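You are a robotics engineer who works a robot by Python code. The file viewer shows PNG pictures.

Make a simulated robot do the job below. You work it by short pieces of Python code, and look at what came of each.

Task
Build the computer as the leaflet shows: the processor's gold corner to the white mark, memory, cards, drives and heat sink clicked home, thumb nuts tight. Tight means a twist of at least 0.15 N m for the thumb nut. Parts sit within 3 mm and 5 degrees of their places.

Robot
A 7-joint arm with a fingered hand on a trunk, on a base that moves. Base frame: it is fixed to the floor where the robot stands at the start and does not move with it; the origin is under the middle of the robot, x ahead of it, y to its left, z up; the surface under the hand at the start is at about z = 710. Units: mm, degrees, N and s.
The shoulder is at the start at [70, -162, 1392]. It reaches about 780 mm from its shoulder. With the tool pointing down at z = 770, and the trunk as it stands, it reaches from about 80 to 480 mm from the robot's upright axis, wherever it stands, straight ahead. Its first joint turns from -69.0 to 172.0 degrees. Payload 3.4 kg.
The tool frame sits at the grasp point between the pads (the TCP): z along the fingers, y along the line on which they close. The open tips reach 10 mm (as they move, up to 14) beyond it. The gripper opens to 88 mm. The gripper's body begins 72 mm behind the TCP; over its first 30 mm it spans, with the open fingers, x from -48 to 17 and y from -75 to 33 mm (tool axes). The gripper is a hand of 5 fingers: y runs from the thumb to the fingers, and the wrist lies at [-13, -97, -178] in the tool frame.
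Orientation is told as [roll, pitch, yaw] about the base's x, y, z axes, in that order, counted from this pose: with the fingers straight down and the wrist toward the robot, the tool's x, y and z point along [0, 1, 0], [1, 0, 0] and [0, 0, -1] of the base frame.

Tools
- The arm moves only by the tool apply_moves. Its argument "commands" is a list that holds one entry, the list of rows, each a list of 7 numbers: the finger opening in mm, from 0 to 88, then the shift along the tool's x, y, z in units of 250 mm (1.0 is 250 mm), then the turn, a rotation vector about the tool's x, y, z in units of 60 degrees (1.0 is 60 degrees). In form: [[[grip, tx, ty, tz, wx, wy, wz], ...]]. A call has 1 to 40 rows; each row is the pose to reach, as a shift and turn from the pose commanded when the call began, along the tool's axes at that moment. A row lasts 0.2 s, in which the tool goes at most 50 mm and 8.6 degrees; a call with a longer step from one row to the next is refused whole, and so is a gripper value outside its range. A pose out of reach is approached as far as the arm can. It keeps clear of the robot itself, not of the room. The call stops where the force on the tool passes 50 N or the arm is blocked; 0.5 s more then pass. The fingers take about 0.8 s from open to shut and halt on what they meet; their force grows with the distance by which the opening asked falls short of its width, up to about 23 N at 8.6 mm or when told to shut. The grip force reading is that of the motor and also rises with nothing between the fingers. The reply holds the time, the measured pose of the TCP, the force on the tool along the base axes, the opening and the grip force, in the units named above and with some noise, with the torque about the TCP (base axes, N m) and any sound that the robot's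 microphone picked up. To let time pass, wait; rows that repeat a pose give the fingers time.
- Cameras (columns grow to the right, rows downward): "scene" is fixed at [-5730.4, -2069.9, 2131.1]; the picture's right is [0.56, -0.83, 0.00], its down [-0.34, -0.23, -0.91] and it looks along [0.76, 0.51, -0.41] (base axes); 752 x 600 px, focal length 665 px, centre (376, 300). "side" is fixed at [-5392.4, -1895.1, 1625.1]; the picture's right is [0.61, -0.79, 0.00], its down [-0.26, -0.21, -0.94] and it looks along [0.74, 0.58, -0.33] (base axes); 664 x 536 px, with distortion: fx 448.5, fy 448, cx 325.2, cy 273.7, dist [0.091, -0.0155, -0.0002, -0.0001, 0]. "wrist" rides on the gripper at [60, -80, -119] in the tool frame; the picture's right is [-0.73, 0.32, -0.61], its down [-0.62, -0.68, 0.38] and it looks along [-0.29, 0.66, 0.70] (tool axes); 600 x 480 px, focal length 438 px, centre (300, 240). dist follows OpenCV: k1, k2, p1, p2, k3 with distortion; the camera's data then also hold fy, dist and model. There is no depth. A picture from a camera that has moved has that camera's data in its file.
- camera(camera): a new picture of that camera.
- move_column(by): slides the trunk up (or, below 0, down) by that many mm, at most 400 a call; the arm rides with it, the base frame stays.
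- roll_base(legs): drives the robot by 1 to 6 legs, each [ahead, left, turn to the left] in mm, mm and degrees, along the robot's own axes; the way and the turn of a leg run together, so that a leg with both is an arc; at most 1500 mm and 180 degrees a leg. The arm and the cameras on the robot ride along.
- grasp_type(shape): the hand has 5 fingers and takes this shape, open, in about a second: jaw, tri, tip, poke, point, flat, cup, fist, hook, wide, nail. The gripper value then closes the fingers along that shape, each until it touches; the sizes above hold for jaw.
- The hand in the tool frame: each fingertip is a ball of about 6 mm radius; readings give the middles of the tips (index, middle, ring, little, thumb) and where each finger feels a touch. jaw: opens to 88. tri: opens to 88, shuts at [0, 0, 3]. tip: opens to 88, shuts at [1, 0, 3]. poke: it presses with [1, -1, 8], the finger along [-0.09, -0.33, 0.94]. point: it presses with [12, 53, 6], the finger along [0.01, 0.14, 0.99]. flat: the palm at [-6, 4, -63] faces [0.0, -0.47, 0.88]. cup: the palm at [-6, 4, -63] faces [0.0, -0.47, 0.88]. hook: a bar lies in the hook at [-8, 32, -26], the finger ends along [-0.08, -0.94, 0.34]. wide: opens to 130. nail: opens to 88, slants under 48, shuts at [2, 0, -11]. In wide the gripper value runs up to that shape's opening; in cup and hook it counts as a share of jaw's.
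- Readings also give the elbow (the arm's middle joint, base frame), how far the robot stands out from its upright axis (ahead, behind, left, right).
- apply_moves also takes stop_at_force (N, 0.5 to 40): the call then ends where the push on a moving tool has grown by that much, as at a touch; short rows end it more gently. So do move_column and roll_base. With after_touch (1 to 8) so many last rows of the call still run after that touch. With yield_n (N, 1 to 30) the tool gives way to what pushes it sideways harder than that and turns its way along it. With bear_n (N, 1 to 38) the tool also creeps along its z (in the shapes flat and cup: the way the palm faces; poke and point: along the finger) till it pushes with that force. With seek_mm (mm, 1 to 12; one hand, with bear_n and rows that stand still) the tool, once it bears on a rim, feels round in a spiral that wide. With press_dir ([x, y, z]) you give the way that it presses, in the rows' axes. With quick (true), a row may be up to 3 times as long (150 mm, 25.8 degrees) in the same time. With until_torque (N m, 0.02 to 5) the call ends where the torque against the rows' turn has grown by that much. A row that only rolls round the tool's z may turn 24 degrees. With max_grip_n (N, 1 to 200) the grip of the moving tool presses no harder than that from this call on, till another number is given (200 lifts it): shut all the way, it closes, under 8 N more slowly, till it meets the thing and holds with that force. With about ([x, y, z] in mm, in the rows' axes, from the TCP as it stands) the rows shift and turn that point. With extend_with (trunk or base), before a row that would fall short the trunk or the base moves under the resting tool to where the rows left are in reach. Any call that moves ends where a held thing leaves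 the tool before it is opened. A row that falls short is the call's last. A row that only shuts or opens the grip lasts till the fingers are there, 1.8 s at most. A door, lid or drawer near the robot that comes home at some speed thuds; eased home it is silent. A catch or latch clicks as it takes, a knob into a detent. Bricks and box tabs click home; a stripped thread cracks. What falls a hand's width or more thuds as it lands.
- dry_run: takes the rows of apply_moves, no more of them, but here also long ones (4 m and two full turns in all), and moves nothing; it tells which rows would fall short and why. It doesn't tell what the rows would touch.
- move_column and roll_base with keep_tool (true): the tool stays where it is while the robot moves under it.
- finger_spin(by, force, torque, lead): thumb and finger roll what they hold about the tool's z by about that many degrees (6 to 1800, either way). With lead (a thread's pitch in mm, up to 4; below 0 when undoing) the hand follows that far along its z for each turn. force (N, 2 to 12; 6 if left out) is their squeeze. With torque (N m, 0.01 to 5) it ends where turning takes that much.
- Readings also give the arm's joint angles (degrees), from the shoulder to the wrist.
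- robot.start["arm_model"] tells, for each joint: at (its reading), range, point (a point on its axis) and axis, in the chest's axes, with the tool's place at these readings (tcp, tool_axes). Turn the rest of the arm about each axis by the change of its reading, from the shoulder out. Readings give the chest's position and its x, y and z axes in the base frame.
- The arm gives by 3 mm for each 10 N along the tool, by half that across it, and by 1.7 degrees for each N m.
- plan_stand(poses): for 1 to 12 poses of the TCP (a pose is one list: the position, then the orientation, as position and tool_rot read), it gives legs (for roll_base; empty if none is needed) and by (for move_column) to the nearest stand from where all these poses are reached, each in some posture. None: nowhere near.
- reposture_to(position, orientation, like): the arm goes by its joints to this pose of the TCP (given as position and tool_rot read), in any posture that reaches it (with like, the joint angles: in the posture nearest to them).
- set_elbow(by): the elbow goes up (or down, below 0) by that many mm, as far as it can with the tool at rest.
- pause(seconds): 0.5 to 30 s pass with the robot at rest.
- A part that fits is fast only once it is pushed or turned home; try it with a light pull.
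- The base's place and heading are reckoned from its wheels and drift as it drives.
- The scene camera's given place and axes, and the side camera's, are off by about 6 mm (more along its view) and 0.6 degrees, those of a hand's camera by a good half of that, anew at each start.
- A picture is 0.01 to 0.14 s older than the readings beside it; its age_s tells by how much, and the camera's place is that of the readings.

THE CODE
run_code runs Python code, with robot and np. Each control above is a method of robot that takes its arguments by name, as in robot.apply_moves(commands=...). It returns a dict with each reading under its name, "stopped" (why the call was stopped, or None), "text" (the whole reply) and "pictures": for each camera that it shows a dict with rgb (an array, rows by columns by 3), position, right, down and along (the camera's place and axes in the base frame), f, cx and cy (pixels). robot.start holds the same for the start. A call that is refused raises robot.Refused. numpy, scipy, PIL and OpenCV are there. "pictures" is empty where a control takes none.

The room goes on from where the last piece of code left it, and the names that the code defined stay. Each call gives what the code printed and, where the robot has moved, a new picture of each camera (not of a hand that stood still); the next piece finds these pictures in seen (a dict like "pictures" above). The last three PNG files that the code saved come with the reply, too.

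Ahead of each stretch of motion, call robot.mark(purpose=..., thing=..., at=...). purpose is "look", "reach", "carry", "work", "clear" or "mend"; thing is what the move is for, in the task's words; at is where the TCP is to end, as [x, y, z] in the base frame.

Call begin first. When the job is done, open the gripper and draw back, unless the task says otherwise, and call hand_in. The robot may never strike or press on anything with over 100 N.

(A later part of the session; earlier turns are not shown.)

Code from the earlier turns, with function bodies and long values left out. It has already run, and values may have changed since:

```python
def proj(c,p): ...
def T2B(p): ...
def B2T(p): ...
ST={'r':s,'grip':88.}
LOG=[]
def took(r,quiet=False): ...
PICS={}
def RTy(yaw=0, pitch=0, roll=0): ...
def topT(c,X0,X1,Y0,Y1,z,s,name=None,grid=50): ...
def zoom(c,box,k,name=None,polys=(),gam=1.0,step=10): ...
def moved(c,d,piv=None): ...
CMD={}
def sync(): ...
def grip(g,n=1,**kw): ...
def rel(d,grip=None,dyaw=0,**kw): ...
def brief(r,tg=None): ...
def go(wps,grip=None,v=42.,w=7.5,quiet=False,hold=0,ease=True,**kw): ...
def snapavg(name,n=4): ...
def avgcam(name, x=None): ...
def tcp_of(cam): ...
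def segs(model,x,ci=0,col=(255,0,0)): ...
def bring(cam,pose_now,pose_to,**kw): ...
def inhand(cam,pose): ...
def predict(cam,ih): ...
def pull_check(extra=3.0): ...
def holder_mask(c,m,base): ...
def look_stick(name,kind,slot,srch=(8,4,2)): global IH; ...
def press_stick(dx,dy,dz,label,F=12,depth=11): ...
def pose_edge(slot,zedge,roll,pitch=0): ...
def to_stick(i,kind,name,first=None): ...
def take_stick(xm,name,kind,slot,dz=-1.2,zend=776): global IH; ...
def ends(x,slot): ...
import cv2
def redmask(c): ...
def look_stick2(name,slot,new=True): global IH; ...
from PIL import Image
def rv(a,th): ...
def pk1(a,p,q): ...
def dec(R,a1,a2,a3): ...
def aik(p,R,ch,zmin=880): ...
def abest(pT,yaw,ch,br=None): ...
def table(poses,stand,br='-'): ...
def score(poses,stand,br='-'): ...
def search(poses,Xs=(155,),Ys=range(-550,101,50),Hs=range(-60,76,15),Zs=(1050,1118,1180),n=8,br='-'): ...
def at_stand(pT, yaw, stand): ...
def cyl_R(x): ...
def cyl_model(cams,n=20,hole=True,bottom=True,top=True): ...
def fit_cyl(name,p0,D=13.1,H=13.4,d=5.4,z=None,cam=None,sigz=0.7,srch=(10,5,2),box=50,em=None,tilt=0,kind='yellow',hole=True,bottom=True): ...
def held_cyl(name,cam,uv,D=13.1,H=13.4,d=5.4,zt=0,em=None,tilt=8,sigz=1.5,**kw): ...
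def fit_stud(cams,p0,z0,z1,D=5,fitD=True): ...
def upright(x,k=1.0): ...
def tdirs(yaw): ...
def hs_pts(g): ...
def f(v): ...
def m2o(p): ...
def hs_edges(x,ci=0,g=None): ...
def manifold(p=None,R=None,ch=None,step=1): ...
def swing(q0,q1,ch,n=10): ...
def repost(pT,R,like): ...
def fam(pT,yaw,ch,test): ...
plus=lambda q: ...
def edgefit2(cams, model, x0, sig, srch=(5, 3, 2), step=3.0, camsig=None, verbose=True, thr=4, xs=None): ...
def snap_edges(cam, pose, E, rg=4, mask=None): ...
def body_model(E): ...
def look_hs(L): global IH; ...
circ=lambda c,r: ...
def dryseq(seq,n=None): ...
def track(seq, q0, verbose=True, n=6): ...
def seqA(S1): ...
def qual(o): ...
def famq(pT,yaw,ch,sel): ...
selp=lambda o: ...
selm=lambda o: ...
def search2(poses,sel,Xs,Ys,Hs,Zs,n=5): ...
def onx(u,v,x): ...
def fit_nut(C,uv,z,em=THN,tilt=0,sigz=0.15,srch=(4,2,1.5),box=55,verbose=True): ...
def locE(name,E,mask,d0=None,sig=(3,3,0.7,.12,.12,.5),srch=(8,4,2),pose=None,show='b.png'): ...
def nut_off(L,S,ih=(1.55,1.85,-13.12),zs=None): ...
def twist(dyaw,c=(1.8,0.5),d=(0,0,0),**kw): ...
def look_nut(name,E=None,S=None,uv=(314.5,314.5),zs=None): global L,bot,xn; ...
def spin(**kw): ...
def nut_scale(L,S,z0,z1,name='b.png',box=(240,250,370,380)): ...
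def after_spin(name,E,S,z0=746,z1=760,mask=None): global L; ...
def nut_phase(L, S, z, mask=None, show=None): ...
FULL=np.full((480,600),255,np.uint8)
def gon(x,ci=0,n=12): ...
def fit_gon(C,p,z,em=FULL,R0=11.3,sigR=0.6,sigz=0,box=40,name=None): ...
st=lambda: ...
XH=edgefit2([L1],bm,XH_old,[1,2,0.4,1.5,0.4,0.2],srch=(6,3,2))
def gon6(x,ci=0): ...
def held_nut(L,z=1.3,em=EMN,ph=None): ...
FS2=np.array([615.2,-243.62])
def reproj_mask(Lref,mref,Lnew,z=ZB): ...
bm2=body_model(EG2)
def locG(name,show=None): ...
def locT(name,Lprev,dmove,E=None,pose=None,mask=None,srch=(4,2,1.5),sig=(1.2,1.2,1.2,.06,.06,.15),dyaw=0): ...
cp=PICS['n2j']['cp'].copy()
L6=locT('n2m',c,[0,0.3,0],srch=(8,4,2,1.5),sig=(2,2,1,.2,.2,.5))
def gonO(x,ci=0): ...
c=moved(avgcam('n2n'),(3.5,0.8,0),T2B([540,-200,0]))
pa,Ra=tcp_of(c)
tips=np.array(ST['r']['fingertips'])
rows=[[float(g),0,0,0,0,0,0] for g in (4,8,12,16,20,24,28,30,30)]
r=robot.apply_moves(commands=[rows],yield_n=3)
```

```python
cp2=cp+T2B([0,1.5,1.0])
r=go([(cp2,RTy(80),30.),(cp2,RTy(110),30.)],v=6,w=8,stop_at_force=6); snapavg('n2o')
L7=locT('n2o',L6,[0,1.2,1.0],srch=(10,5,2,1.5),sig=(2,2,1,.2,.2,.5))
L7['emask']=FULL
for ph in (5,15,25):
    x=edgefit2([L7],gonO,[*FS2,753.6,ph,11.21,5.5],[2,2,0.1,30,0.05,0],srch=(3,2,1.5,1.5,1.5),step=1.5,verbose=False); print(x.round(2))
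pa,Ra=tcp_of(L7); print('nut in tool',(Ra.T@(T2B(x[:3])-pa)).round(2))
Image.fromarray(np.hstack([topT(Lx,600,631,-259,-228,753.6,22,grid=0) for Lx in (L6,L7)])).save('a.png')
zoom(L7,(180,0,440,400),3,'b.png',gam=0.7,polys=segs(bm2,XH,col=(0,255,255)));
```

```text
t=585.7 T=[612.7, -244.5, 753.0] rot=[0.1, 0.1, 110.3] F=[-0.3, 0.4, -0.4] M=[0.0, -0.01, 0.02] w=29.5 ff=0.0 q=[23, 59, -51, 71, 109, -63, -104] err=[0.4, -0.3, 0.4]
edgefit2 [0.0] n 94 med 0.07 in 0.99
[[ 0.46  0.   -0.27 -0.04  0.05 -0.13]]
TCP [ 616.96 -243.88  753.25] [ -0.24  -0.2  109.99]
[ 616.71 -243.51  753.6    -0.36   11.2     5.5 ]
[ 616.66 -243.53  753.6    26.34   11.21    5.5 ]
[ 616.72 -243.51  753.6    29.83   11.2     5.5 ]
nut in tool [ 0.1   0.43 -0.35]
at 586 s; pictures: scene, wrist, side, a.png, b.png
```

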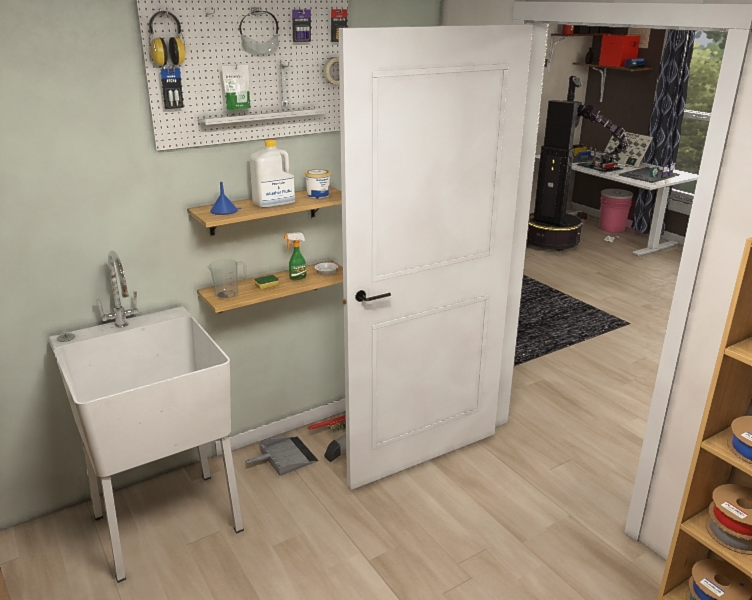

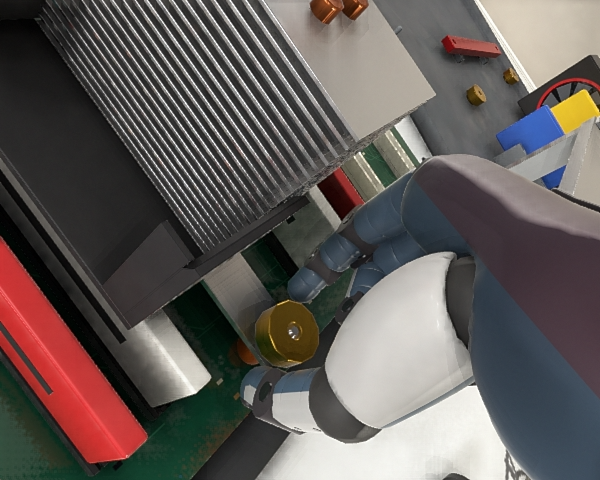

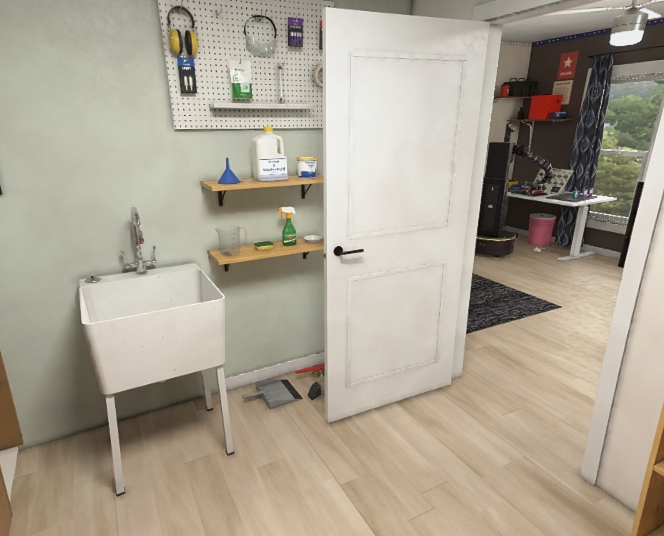

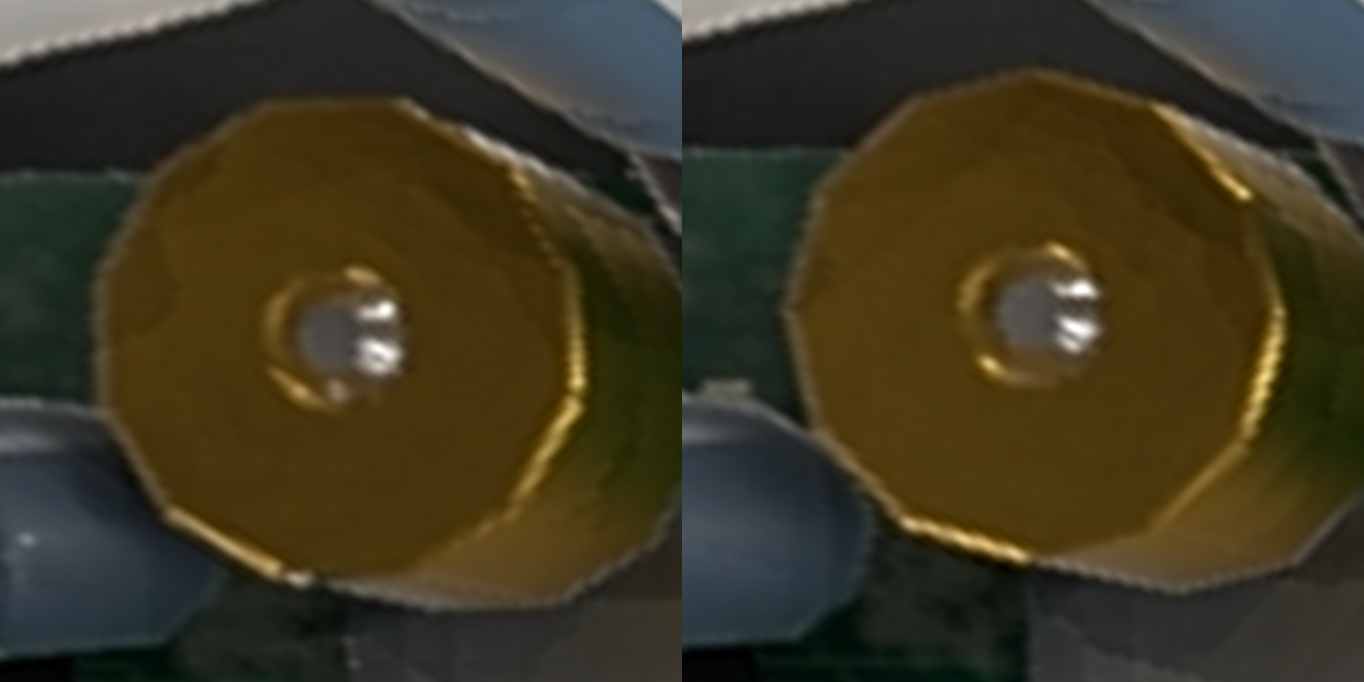

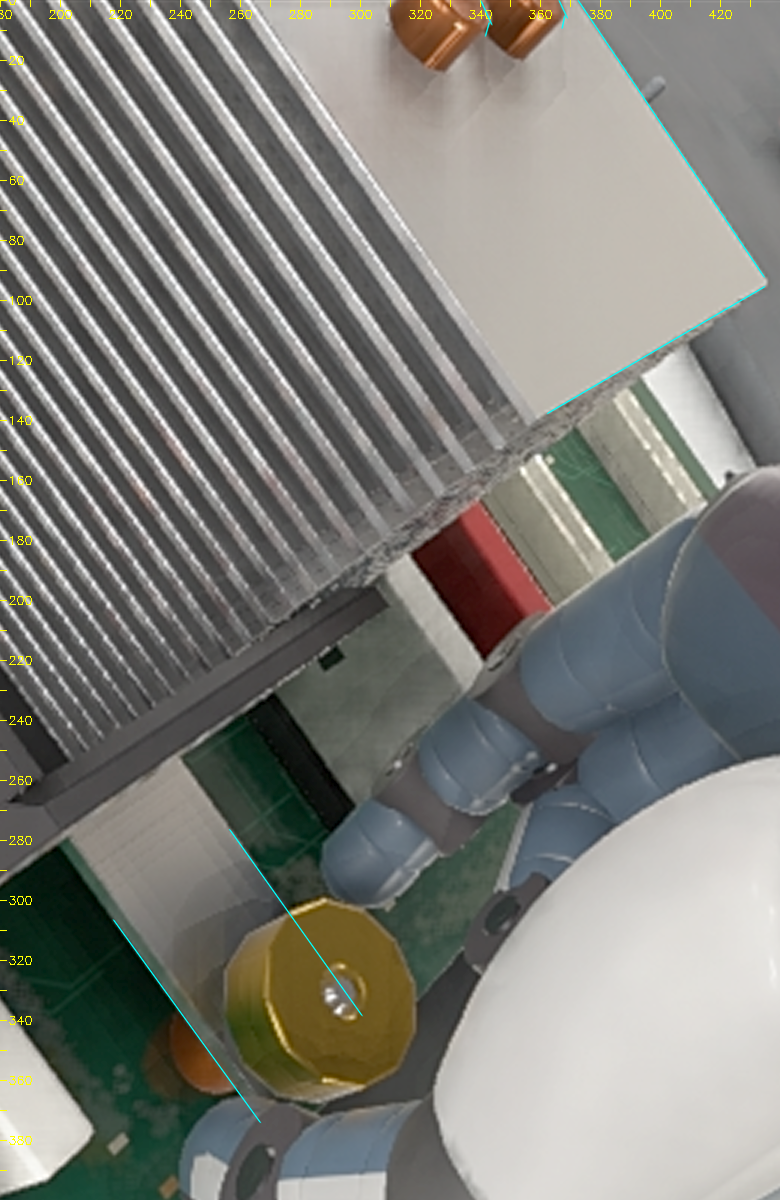

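```python
robot.mark(purpose='work',thing='thumb nut',at=(CMD['p']+[0,0,-1.5]).tolist())
d=B2T(CMD['R']@[-0.2,0.4,1.6]); twist(-3.5,c=(0,0),d=d,grip=24.,quiet=True)
r0=grip(0,n=2,max_grip_n=15); print(np.array(r0['fingertips'])[[0,4]].tolist())
tp=np.array(r0['fingertips'])
if np.linalg.norm(tp[0]-tp[4])>25:
    r=twist(-30,c=(0.3,0),w=5,until_torque=0.19,ease=False); print(np.array(r['fingertips'])[[0,4]].tolist())
```

```text
t=587.5 T=[612.6, -245.6, 750.2] rot=[0.1, 0.0, 106.7] F=[0.5, 0.1, 0.0] M=[-0.02, -0.04, 0.03] w=16.1 ff=15.1 q=[22, 59, -50, 72, 110, -61, -102]
   | mean force: [-0.23, -0.43, 0.3]
   | touch: [[0.5, 9.1, 2.6], -, -, -, [-0.4, -10.6, 1.8]]
[[0.1, 12.1, 3.3], [-0.4, -14.9, 2.1]]
t=589.2 T=[612.6, -244.4, 750.7] rot=[-0.1, 0.0, 76.5] F=[0.1, -0.8, 0.1] M=[0.03, -0.01, 0.04] w=15.4 ff=14.7 q=[13, 66, -51, 84, 111, -34, -75] err=[0.3, -0.5, -0.3]
   | touch: [[0.9, 9.1, 1.9], -, -, -, [-0.4, -11.9, 2.0]]
[[0.7, 9.9, 2.3], [0.0, -13.9, 2.3]]
at 589 s; pictures: scene, wrist, side
```

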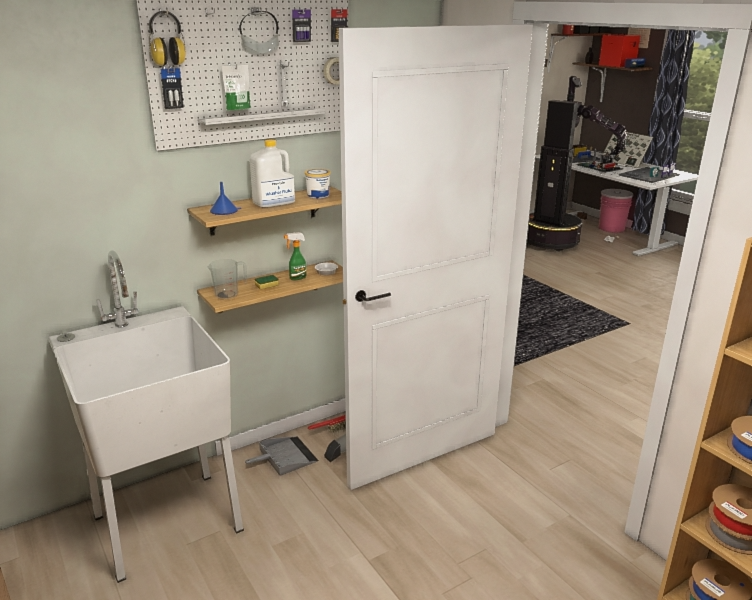

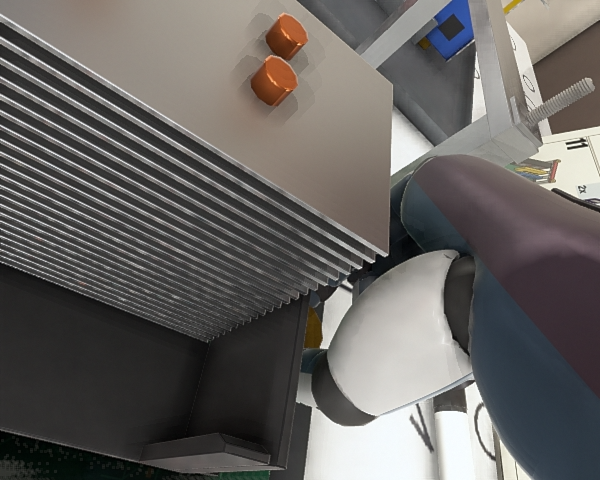

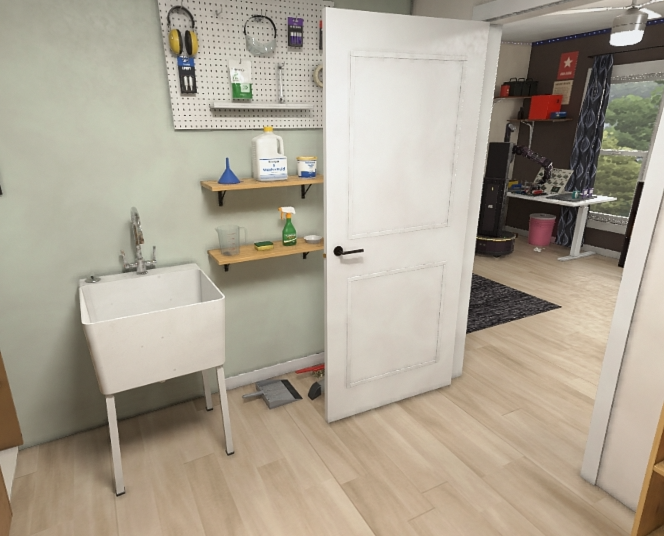

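```python
cpz=CMD['p'].copy()
r=go([(CMD['p'],CMD['R'],25.)],quiet=True,max_grip_n=200)
r=go([(cpz,RTy(104),25.)],w=8); snapavg('n2p')
r=spin(by=540,force=8,lead=1.25,torque=0.1); print(r['fingertips']); snapavg('n2q')
Image.fromarray(np.hstack([zoom(PICS[k],(240,280,340,380),7,gam=0.7) for k in ('n2p','n2q')])).save('a.png')
```

```text
t=592.1 T=[613.0, -244.3, 748.2] rot=[-0.2, -0.2, 104.3] F=[0.4, -0.4, 0.0] M=[0.03, 0.03, 0.0] w=24.5 ff=0.1 q=[21, 60, -50, 72, 111, -59, -100] err=[0.7, -0.4, -2.8]
t=630.3 T=[612.7, -243.9, 758.2] rot=[0.6, -2.1, 151.7] F=[3.7, 1.8, 1.6] M=[0.01, 0.17, -0.12] w=31.5 ff=0.1 q=[56, 52, -98, 58, 122, -77, -138]
   | mean force: [1.03, -0.42, 1.17]
   | fingers rolled: 95.0
   | strokes: 3
   | stopped: the twist at the wrist rose to the torque asked for
[[0.1, 22.9, 2.9], [-6.8, -2.7, -40.7], [-21.5, -6.8, -47.3], [-31.6, -7.0, -52.4], [0.2, -22.8, 1.7]]
at 631 s; pictures: scene, wrist, side, a.png
```

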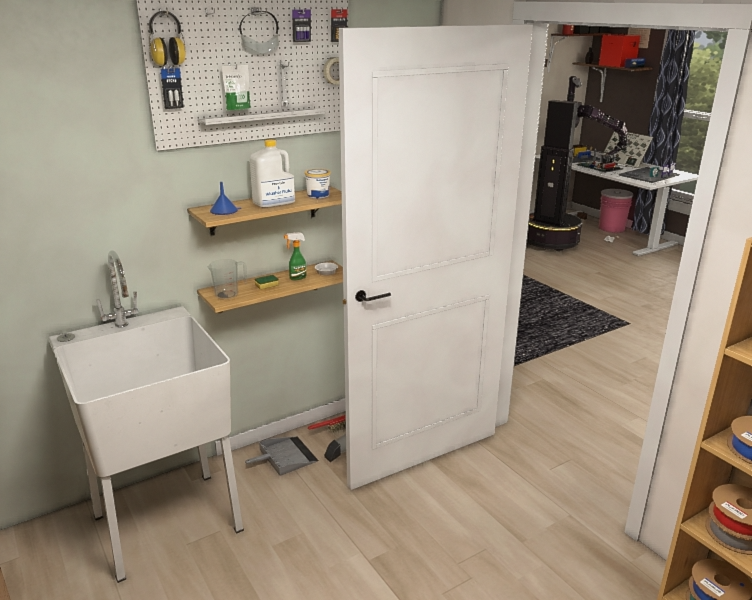

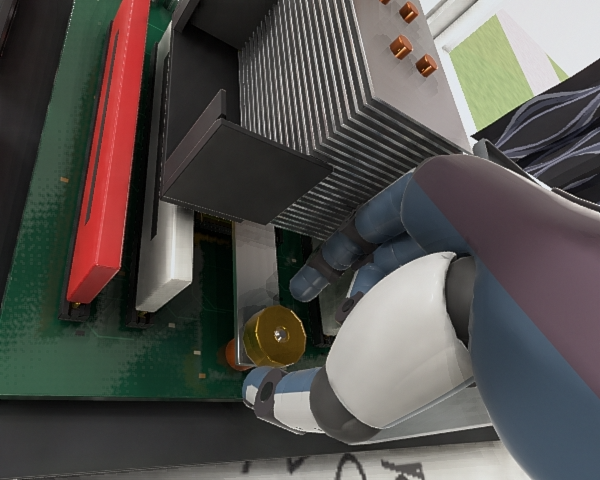

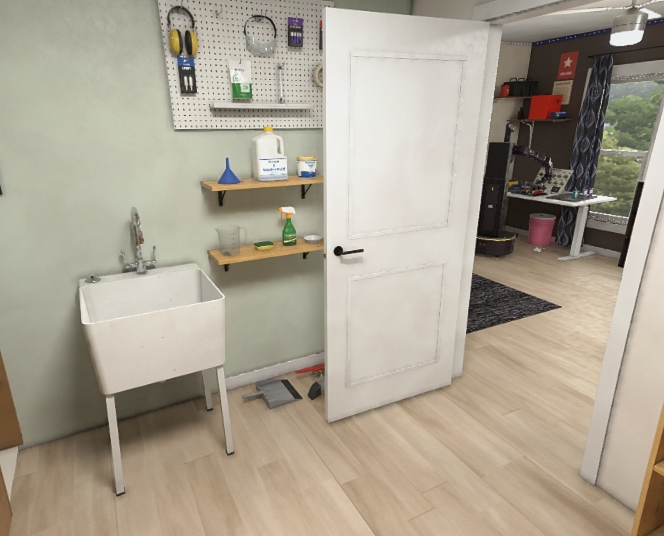

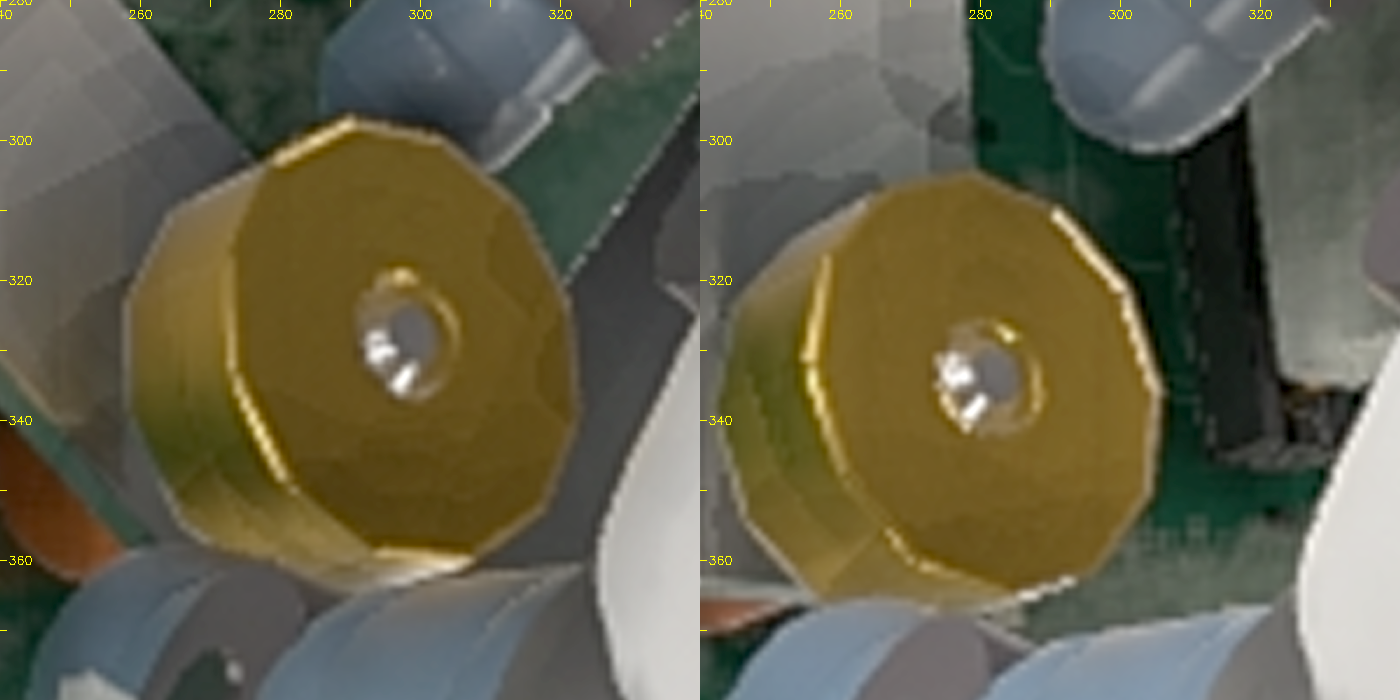

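```python
robot.mark(purpose='mend',thing='thumb nut',at=cp2.tolist())
r=go([(cp2+[0,0,3],RTy(135),27.),(cp2+[0,0,-0.5],RTy(110),27.)],v=6,w=8); snapavg('n2r')
L8=locT('n2r',L7,[0,0,-0.5],srch=(10,5,2,1.5),sig=(2,2,1.5,.2,.2,.5))
def nutfit(Lx,S,z):
    Lx['emask']=FULL; best=None
    for ph in (5,15,25):
        x=edgefit2([Lx],gonO,[*S,z,ph,11.21,5.5],[2,2,0.1,30,0.05,0],srch=(4,3,2,1.5,1.5),step=1.5,verbose=False)
        im=cv2.GaussianBlur((255*(Lx['rgb']/255.)**0.6).astype(np.float32),(0,0),0.6); sc=0
        for a,b in gonO(x):
            A,B=proj(Lx,a),proj(Lx,b); dr=(B-A)/np.linalg.norm(B-A); nr=np.array([-dr[1],dr[0]]); uv=A+(B-A)*np.linspace(0,1,8)[:,None]
            g=[cv2.remap(im,(uv+s*nr)[None,:,0].astype(np.float32),(uv+s*nr)[None,:,1].astype(np.float32),cv2.INTER_CUBIC)[0] for s in (-0.7,0.7)]
            sc+=np.sqrt(np.linalg.norm(g[0]-g[1],axis=1)).sum()
        if best is None or sc>best[0]: best=(sc,x)
    x=best[1]; pa,Ra=tcp_of(Lx); print('nut',x[:3].round(2),'phase',round(x[3]%30,1),'in tool',(Ra.T@(T2B(x[:3])-pa)).round(2)); return x
x=nutfit(L8,[616.5,-243.4],753.6)
Image.fromarray(np.hstack([topT(Lx,600,631,-259,-228,753.6,22,grid=0) for Lx in (L7,L8)])).save('a.png')
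zoom(L8,(180,0,440,400),3,'b.png',gam=0.7,polys=segs(bm2,XH,col=(0,255,255))+segs(gonO,x));
```

```text
t=632.8 T=[612.0, -246.1, 752.4] rot=[-0.2, 0.1, 110.1] F=[-0.2, 0.6, -0.7] M=[-0.02, -0.01, 0.02] w=24.8 ff=0.1 q=[49, 63, -93, 72, 133, -50, -113] err=[-0.2, -1.9, 0.3]
edgefit2 [0.0] n 94 med 0.03 in 0.98
[[-1.08 -0.54  0.21  0.01 -0.04  0.12]]
TCP [ 615.75 -244.32  753.  ] [ -0.28  -0.21 110.11]
nut [ 616.25 -242.7   753.6 ] phase 1.1 in tool [-1.02  1.35 -0.58]
at 633 s; pictures: scene, wrist, side, a.png, b.png
```

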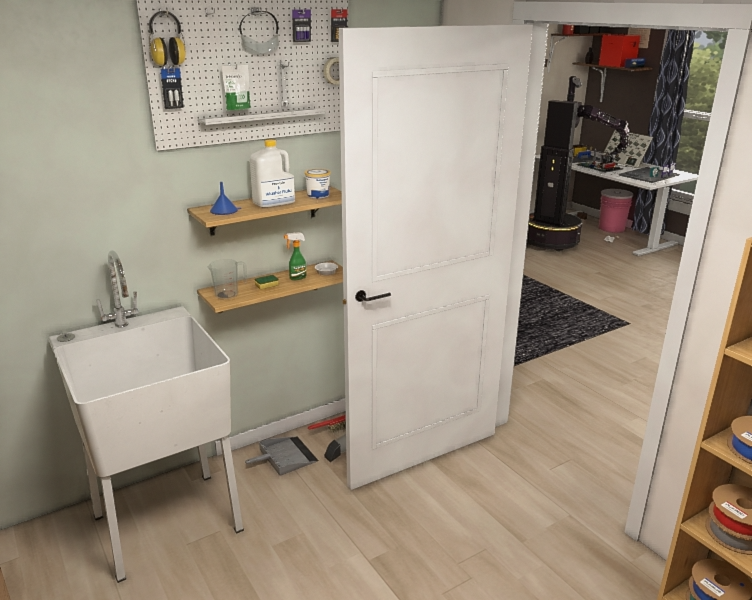

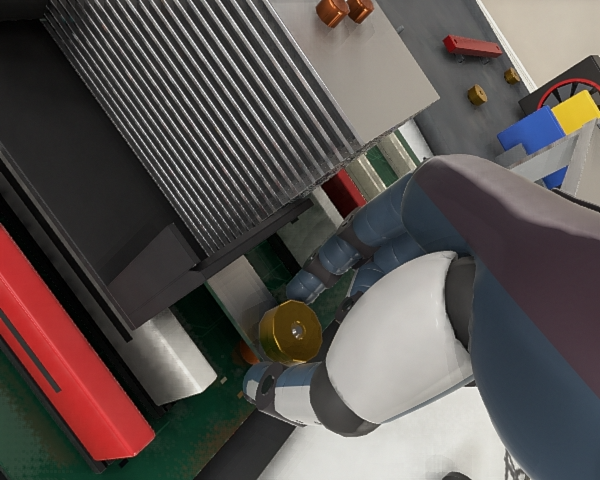

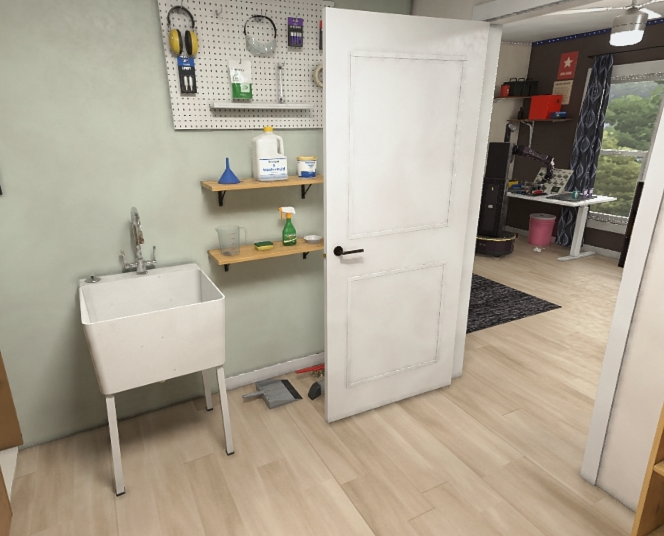

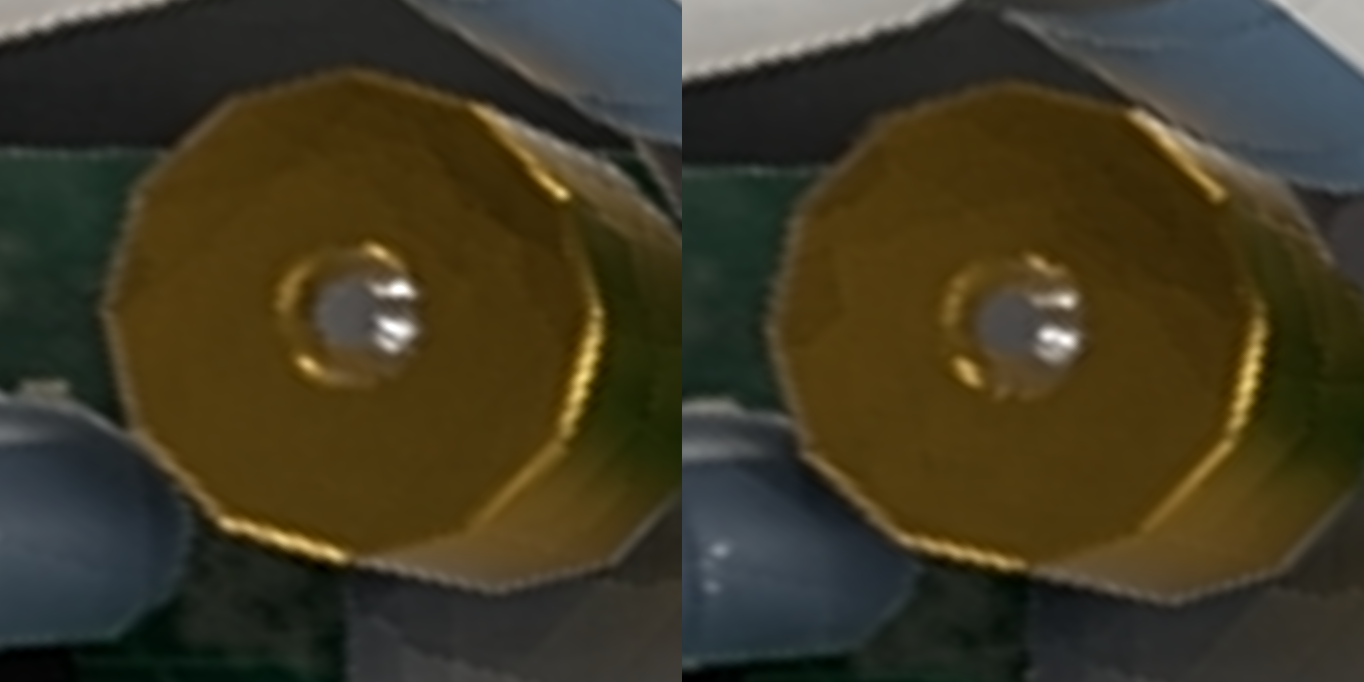

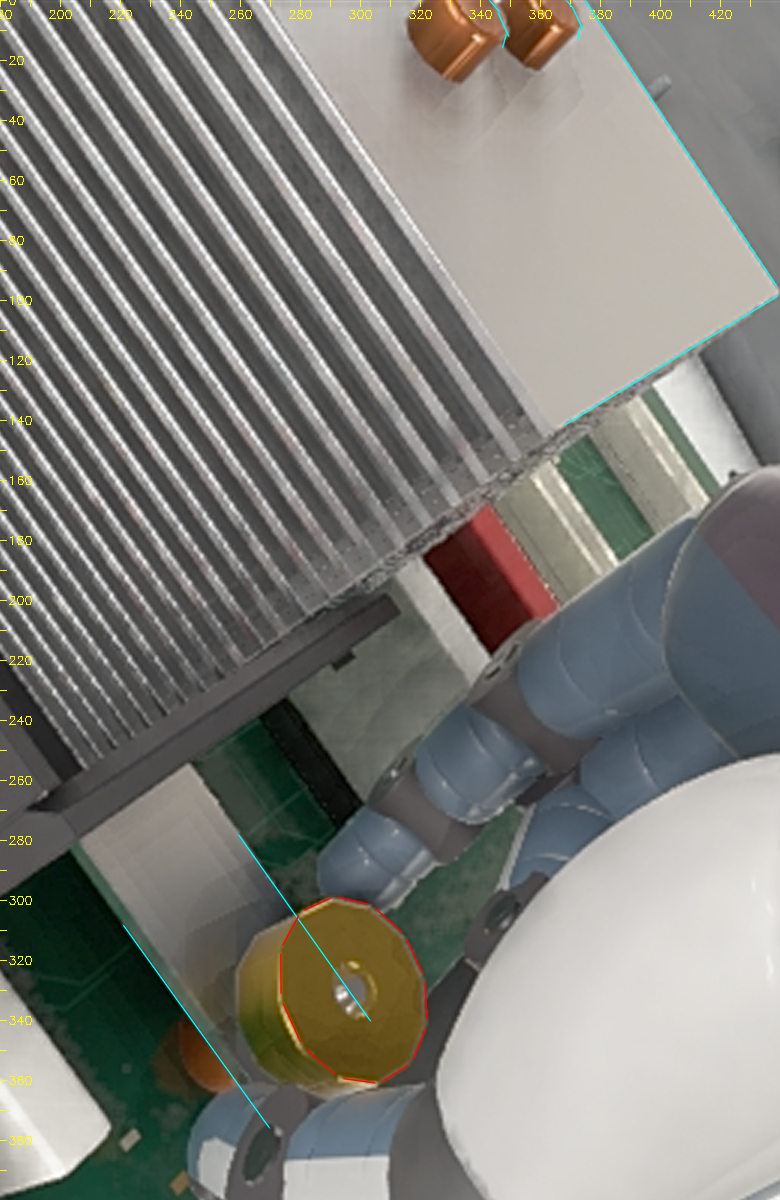

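```python
robot.mark(purpose='work',thing='thumb nut',at=(CMD['p']+[0,0,-1.5]).tolist())
d=B2T(CMD['R']@[-1.2,1.5,1.2]); twist(-4,c=(0,0),d=d,quiet=True); cp3=CMD['p'].copy()
def stroke(F=12,ang=-50,lim=0.18,w=7):
    r0=grip(0,n=1,max_grip_n=F); tp=np.array(r0['fingertips']); print(tp[[0,4]].tolist())
    if np.linalg.norm(tp[0]-tp[4])<25: return r0
    r=twist(ang,c=(0.3,0),w=w,until_torque=lim,ease=False); print(np.array(r['fingertips'])[[0,4]].tolist()); return r
r=stroke()
```

```text
t=634.7 T=[609.1, -246.8, 751.8] rot=[0.0, 0.0, 106.3] F=[-5.3, -1.4, 1.3] M=[-0.02, 0.05, -0.01] w=12.3 ff=11.7 q=[48, 64, -93, 74, 134, -47, -110]
   | mean force: [-2.29, -0.26, 1.23]
   | touch: [[1.3, 6.9, 2.4], -, -, -, [1.7, -11.5, 1.4]]
[[1.5, 7.0, 2.1], [3.0, -11.4, 1.8]]
at 635 s; pictures: scene, wrist, side
```

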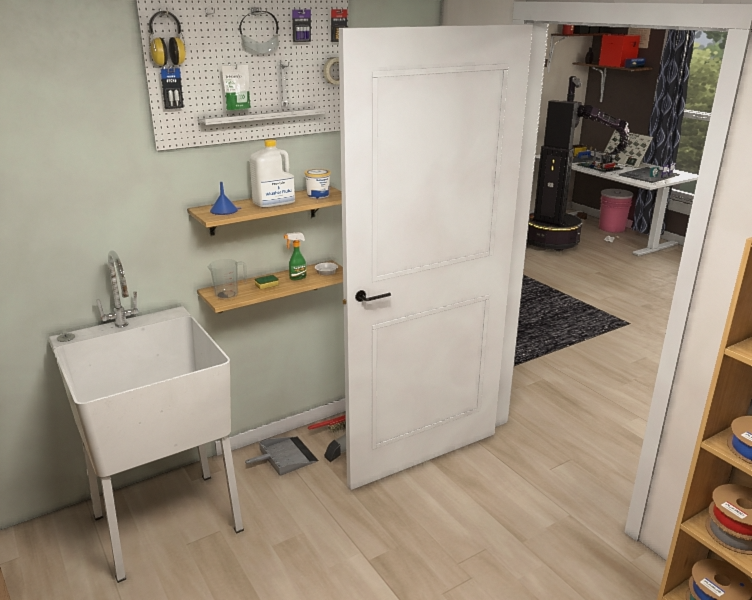

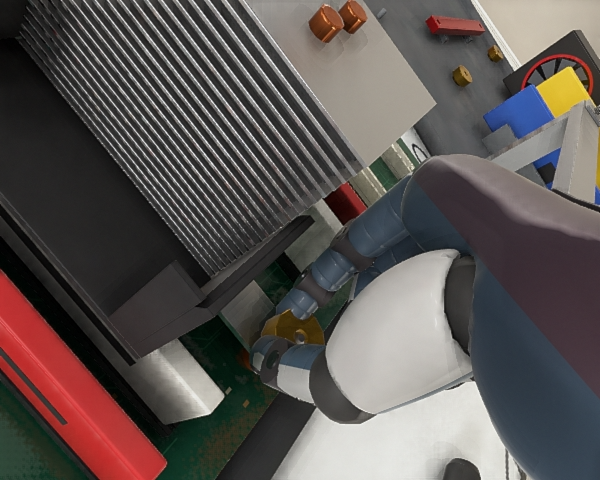

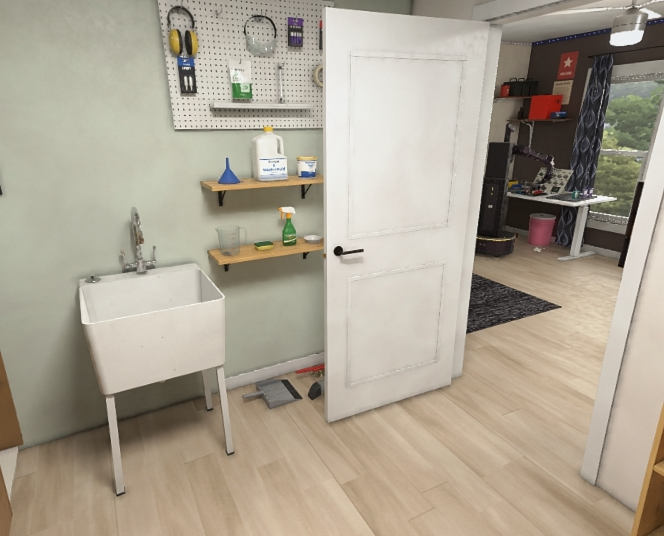

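```python
snapavg('n2s'); L9=locT('n2s',moved(L8,(0,0,-3.8),tcp_of(L8)[0]),[-3,-0.7,-0.6],srch=(10,5,2,1.5),sig=(3,3,1.5,.2,.2,.5))
pa,Ra=tcp_of(L9); print((Ra.T@(T2B(x[:3])-pa)).round(2)); tips=np.array(ST['r']['fingertips'])
zoom(L9,(235,275,345,385),9,'a.png',gam=0.65,polys=segs(gonO,x)+[([pa+Ra@t],(0,255,255)) for t in tips[[0,4]]]);
Image.fromarray(np.hstack([zoom(PICS[k],(235,275,345,385),6,gam=0.65) for k in ('n2j','n2s')])).save('b.png')
for l in LOG[-3:]: print(l['time_s'],B2T(l['position']).round(1),l['width'],np.array(l['fingertips'])[[0,4]].tolist())
print(B2T(cp3))
```

```text
edgefit2 [0.0] n 105 med 0.04 in 0.98
[[ 0.66  1.37  0.78  0.15  0.01 -0.19]]
TCP [ 613.73 -243.46  753.43] [ -0.32  -0.36 106.11]
[-2.63  0.03 -0.15]
632.8 [ 612.  -246.1  752.4] 24.8 [[0.7, 19.0, 3.8], [-0.6, -20.4, 3.6]]
633.4 [ 612.1 -245.8  751.3] 24.9 [[0.7, 19.0, 3.8], [-0.6, -20.4, 3.6]]
634.7 [ 609.1 -246.8  751.8] 12.3 [[1.5, 7.0, 2.1], [3.0, -11.4, 1.8]]
[ 612.88219209 -242.37126024  750.9       ]
at 635 s; pictures: a.png, b.png
```

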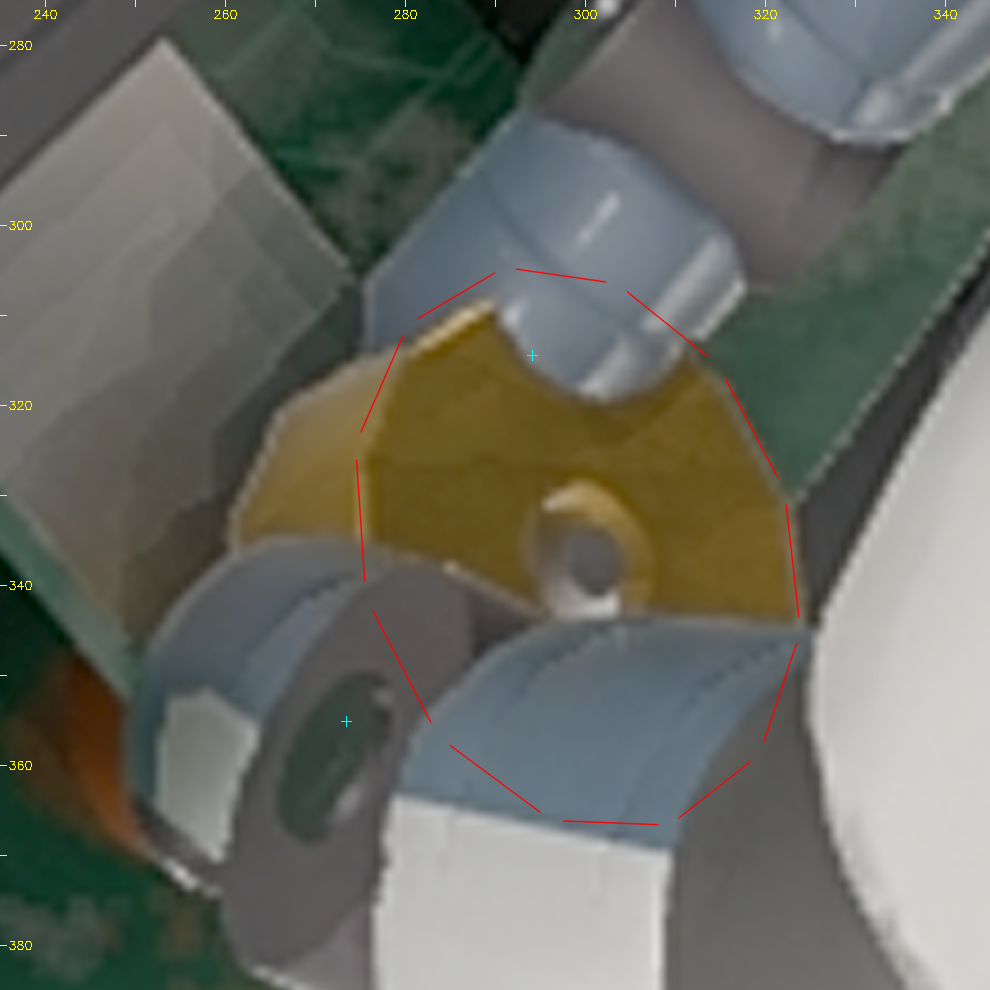

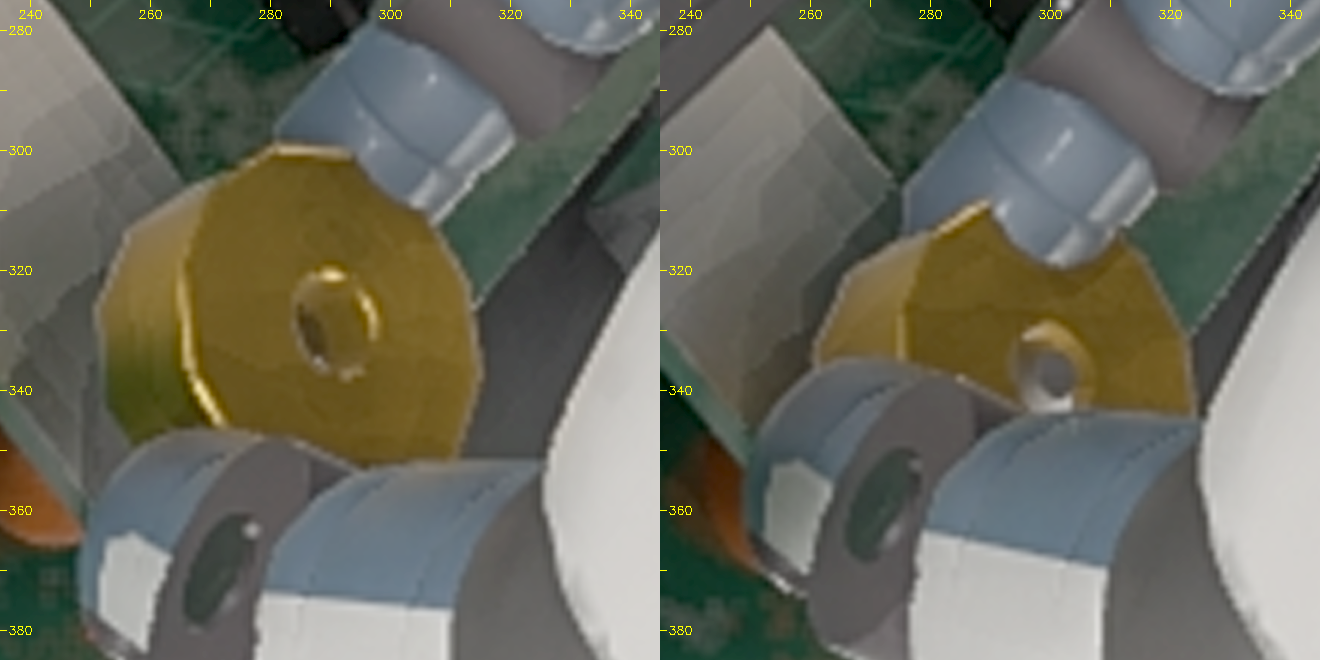

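```python
r=go([(CMD['p'],CMD['R'],28.)],quiet=True)
r=rel([0,0,-1.0],hold=1); snapavg('n2t')
L10=locT('n2t',L9,[2.5,0.5,-2],srch=(10,5,2,1.5),sig=(3,3,1.5,.2,.2,.5))
x=nutfit(L10,[616.3,-243.0],753.3)
zoom(L10,(235,275,345,385),8,'a.png',gam=0.65,polys=segs(gonO,x));
```

```text
t=637.5 T=[610.9, -244.0, 749.5] rot=[-0.3, 0.3, 106.3] F=[-0.6, 0.3, 0.3] M=[0.02, 0.04, -0.03] w=27.3 ff=0.0 q=[48, 64, -93, 73, 134, -46, -110] err=[-2.0, -1.6, -0.4]
edgefit2 [0.0] n 92 med 0.06 in 0.98
[[-1.02  0.31 -0.06 -0.01 -0.03 -0.02]]
TCP [ 615.3  -242.67  751.38] [ -0.35  -0.34 106.1 ]
nut [ 616.43 -242.8   753.3 ] phase 1.4 in tool [-1.06 -0.43 -1.91]
at 638 s; pictures: scene, wrist, side, a.png
```

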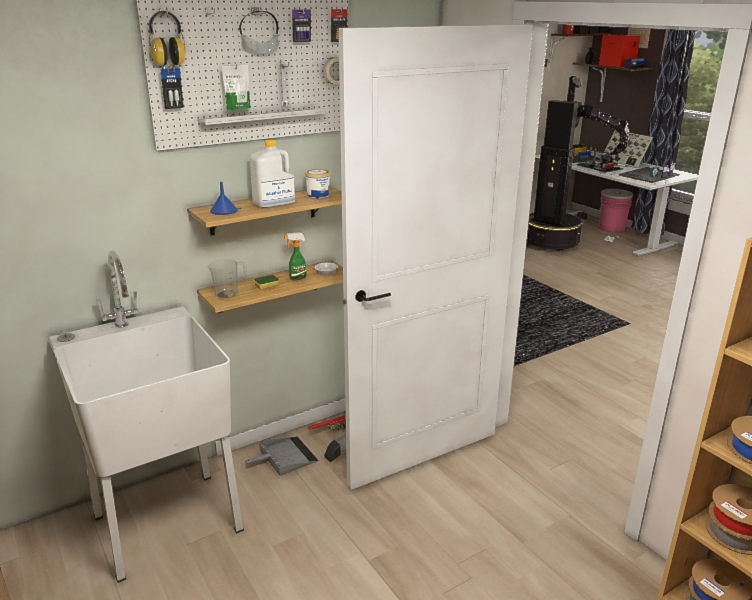

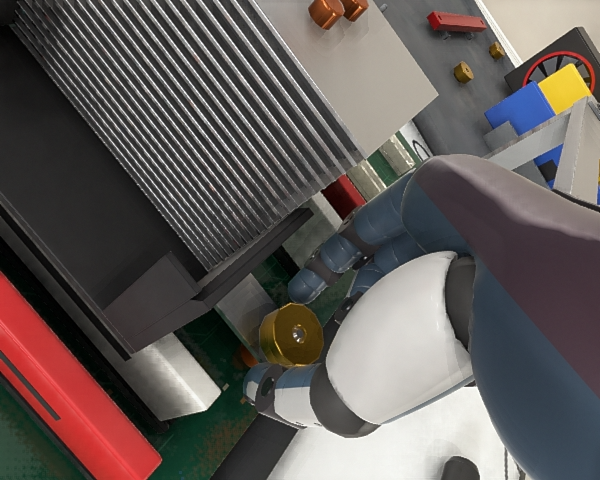

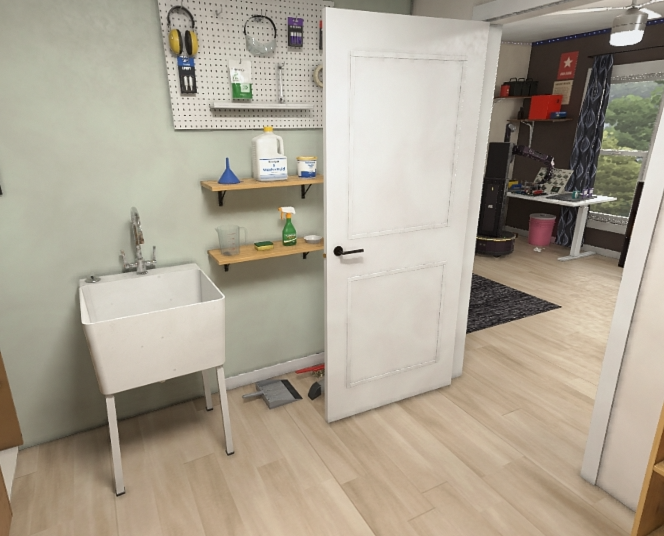

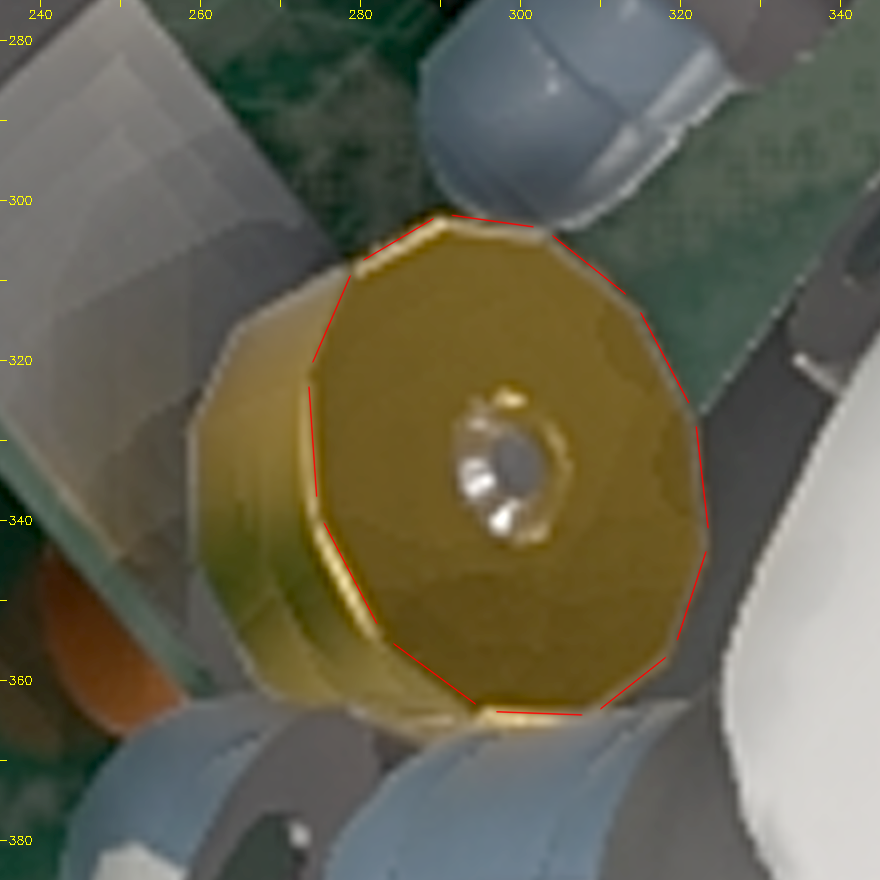

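```python
d=B2T(CMD['R']@[-2.2,-0.3,0.2]); rel(d,hold=1,quiet=True); snapavg('n2u')
L11=locT('n2u',L10,d,srch=(6,3,2,1.5),sig=(2,2,1,.2,.2,.5)); x=nutfit(L11,x[:2],753.3); cp3=CMD['p'].copy()
def stroke(F=7,ang=-50,lim=0.1,w=7):
    r0=grip(0,n=1,max_grip_n=F); tp=np.array(r0['fingertips']); print(tp[[0,4]].tolist())
    if np.linalg.norm(tp[0]-tp[4])<25: return r0
    r=twist(ang,c=(1.0,0),w=w,until_torque=lim,ease=False); print(np.array(r['fingertips'])[[0,4]].tolist()); return r
pa,Ra=tcp_of(L11); e=Ra.T@(T2B(x[:3])-pa)
if abs(e[0]-1)<0.9: r=stroke(7,-46)
```

```text
edgefit2 [0.0] n 86 med 0.01 in 1.0
[[-0.    0.17 -0.21 -0.05 -0.   -0.07]]
TCP [ 617.62 -242.32  750.9 ] [ -0.34  -0.3  106.03]
nut [ 616.56 -242.8   753.3 ] phase 0.2 in tool [ 1.14 -0.15 -2.41]
t=639.1 T=[616.6, -240.4, 753.0] rot=[-0.5, -0.0, 106.2] F=[4.0, 4.5, 8.6] M=[0.15, 0.06, -0.02] w=7.9 ff=6.8 q=[48, 64, -93, 73, 134, -47, -110]
   | mean force: [2.25, 0.39, 2.98]
[[0.7, 5.6, 3.8], [-1.3, -19.2, 2.9]]
at 639 s; pictures: scene, wrist, side
```

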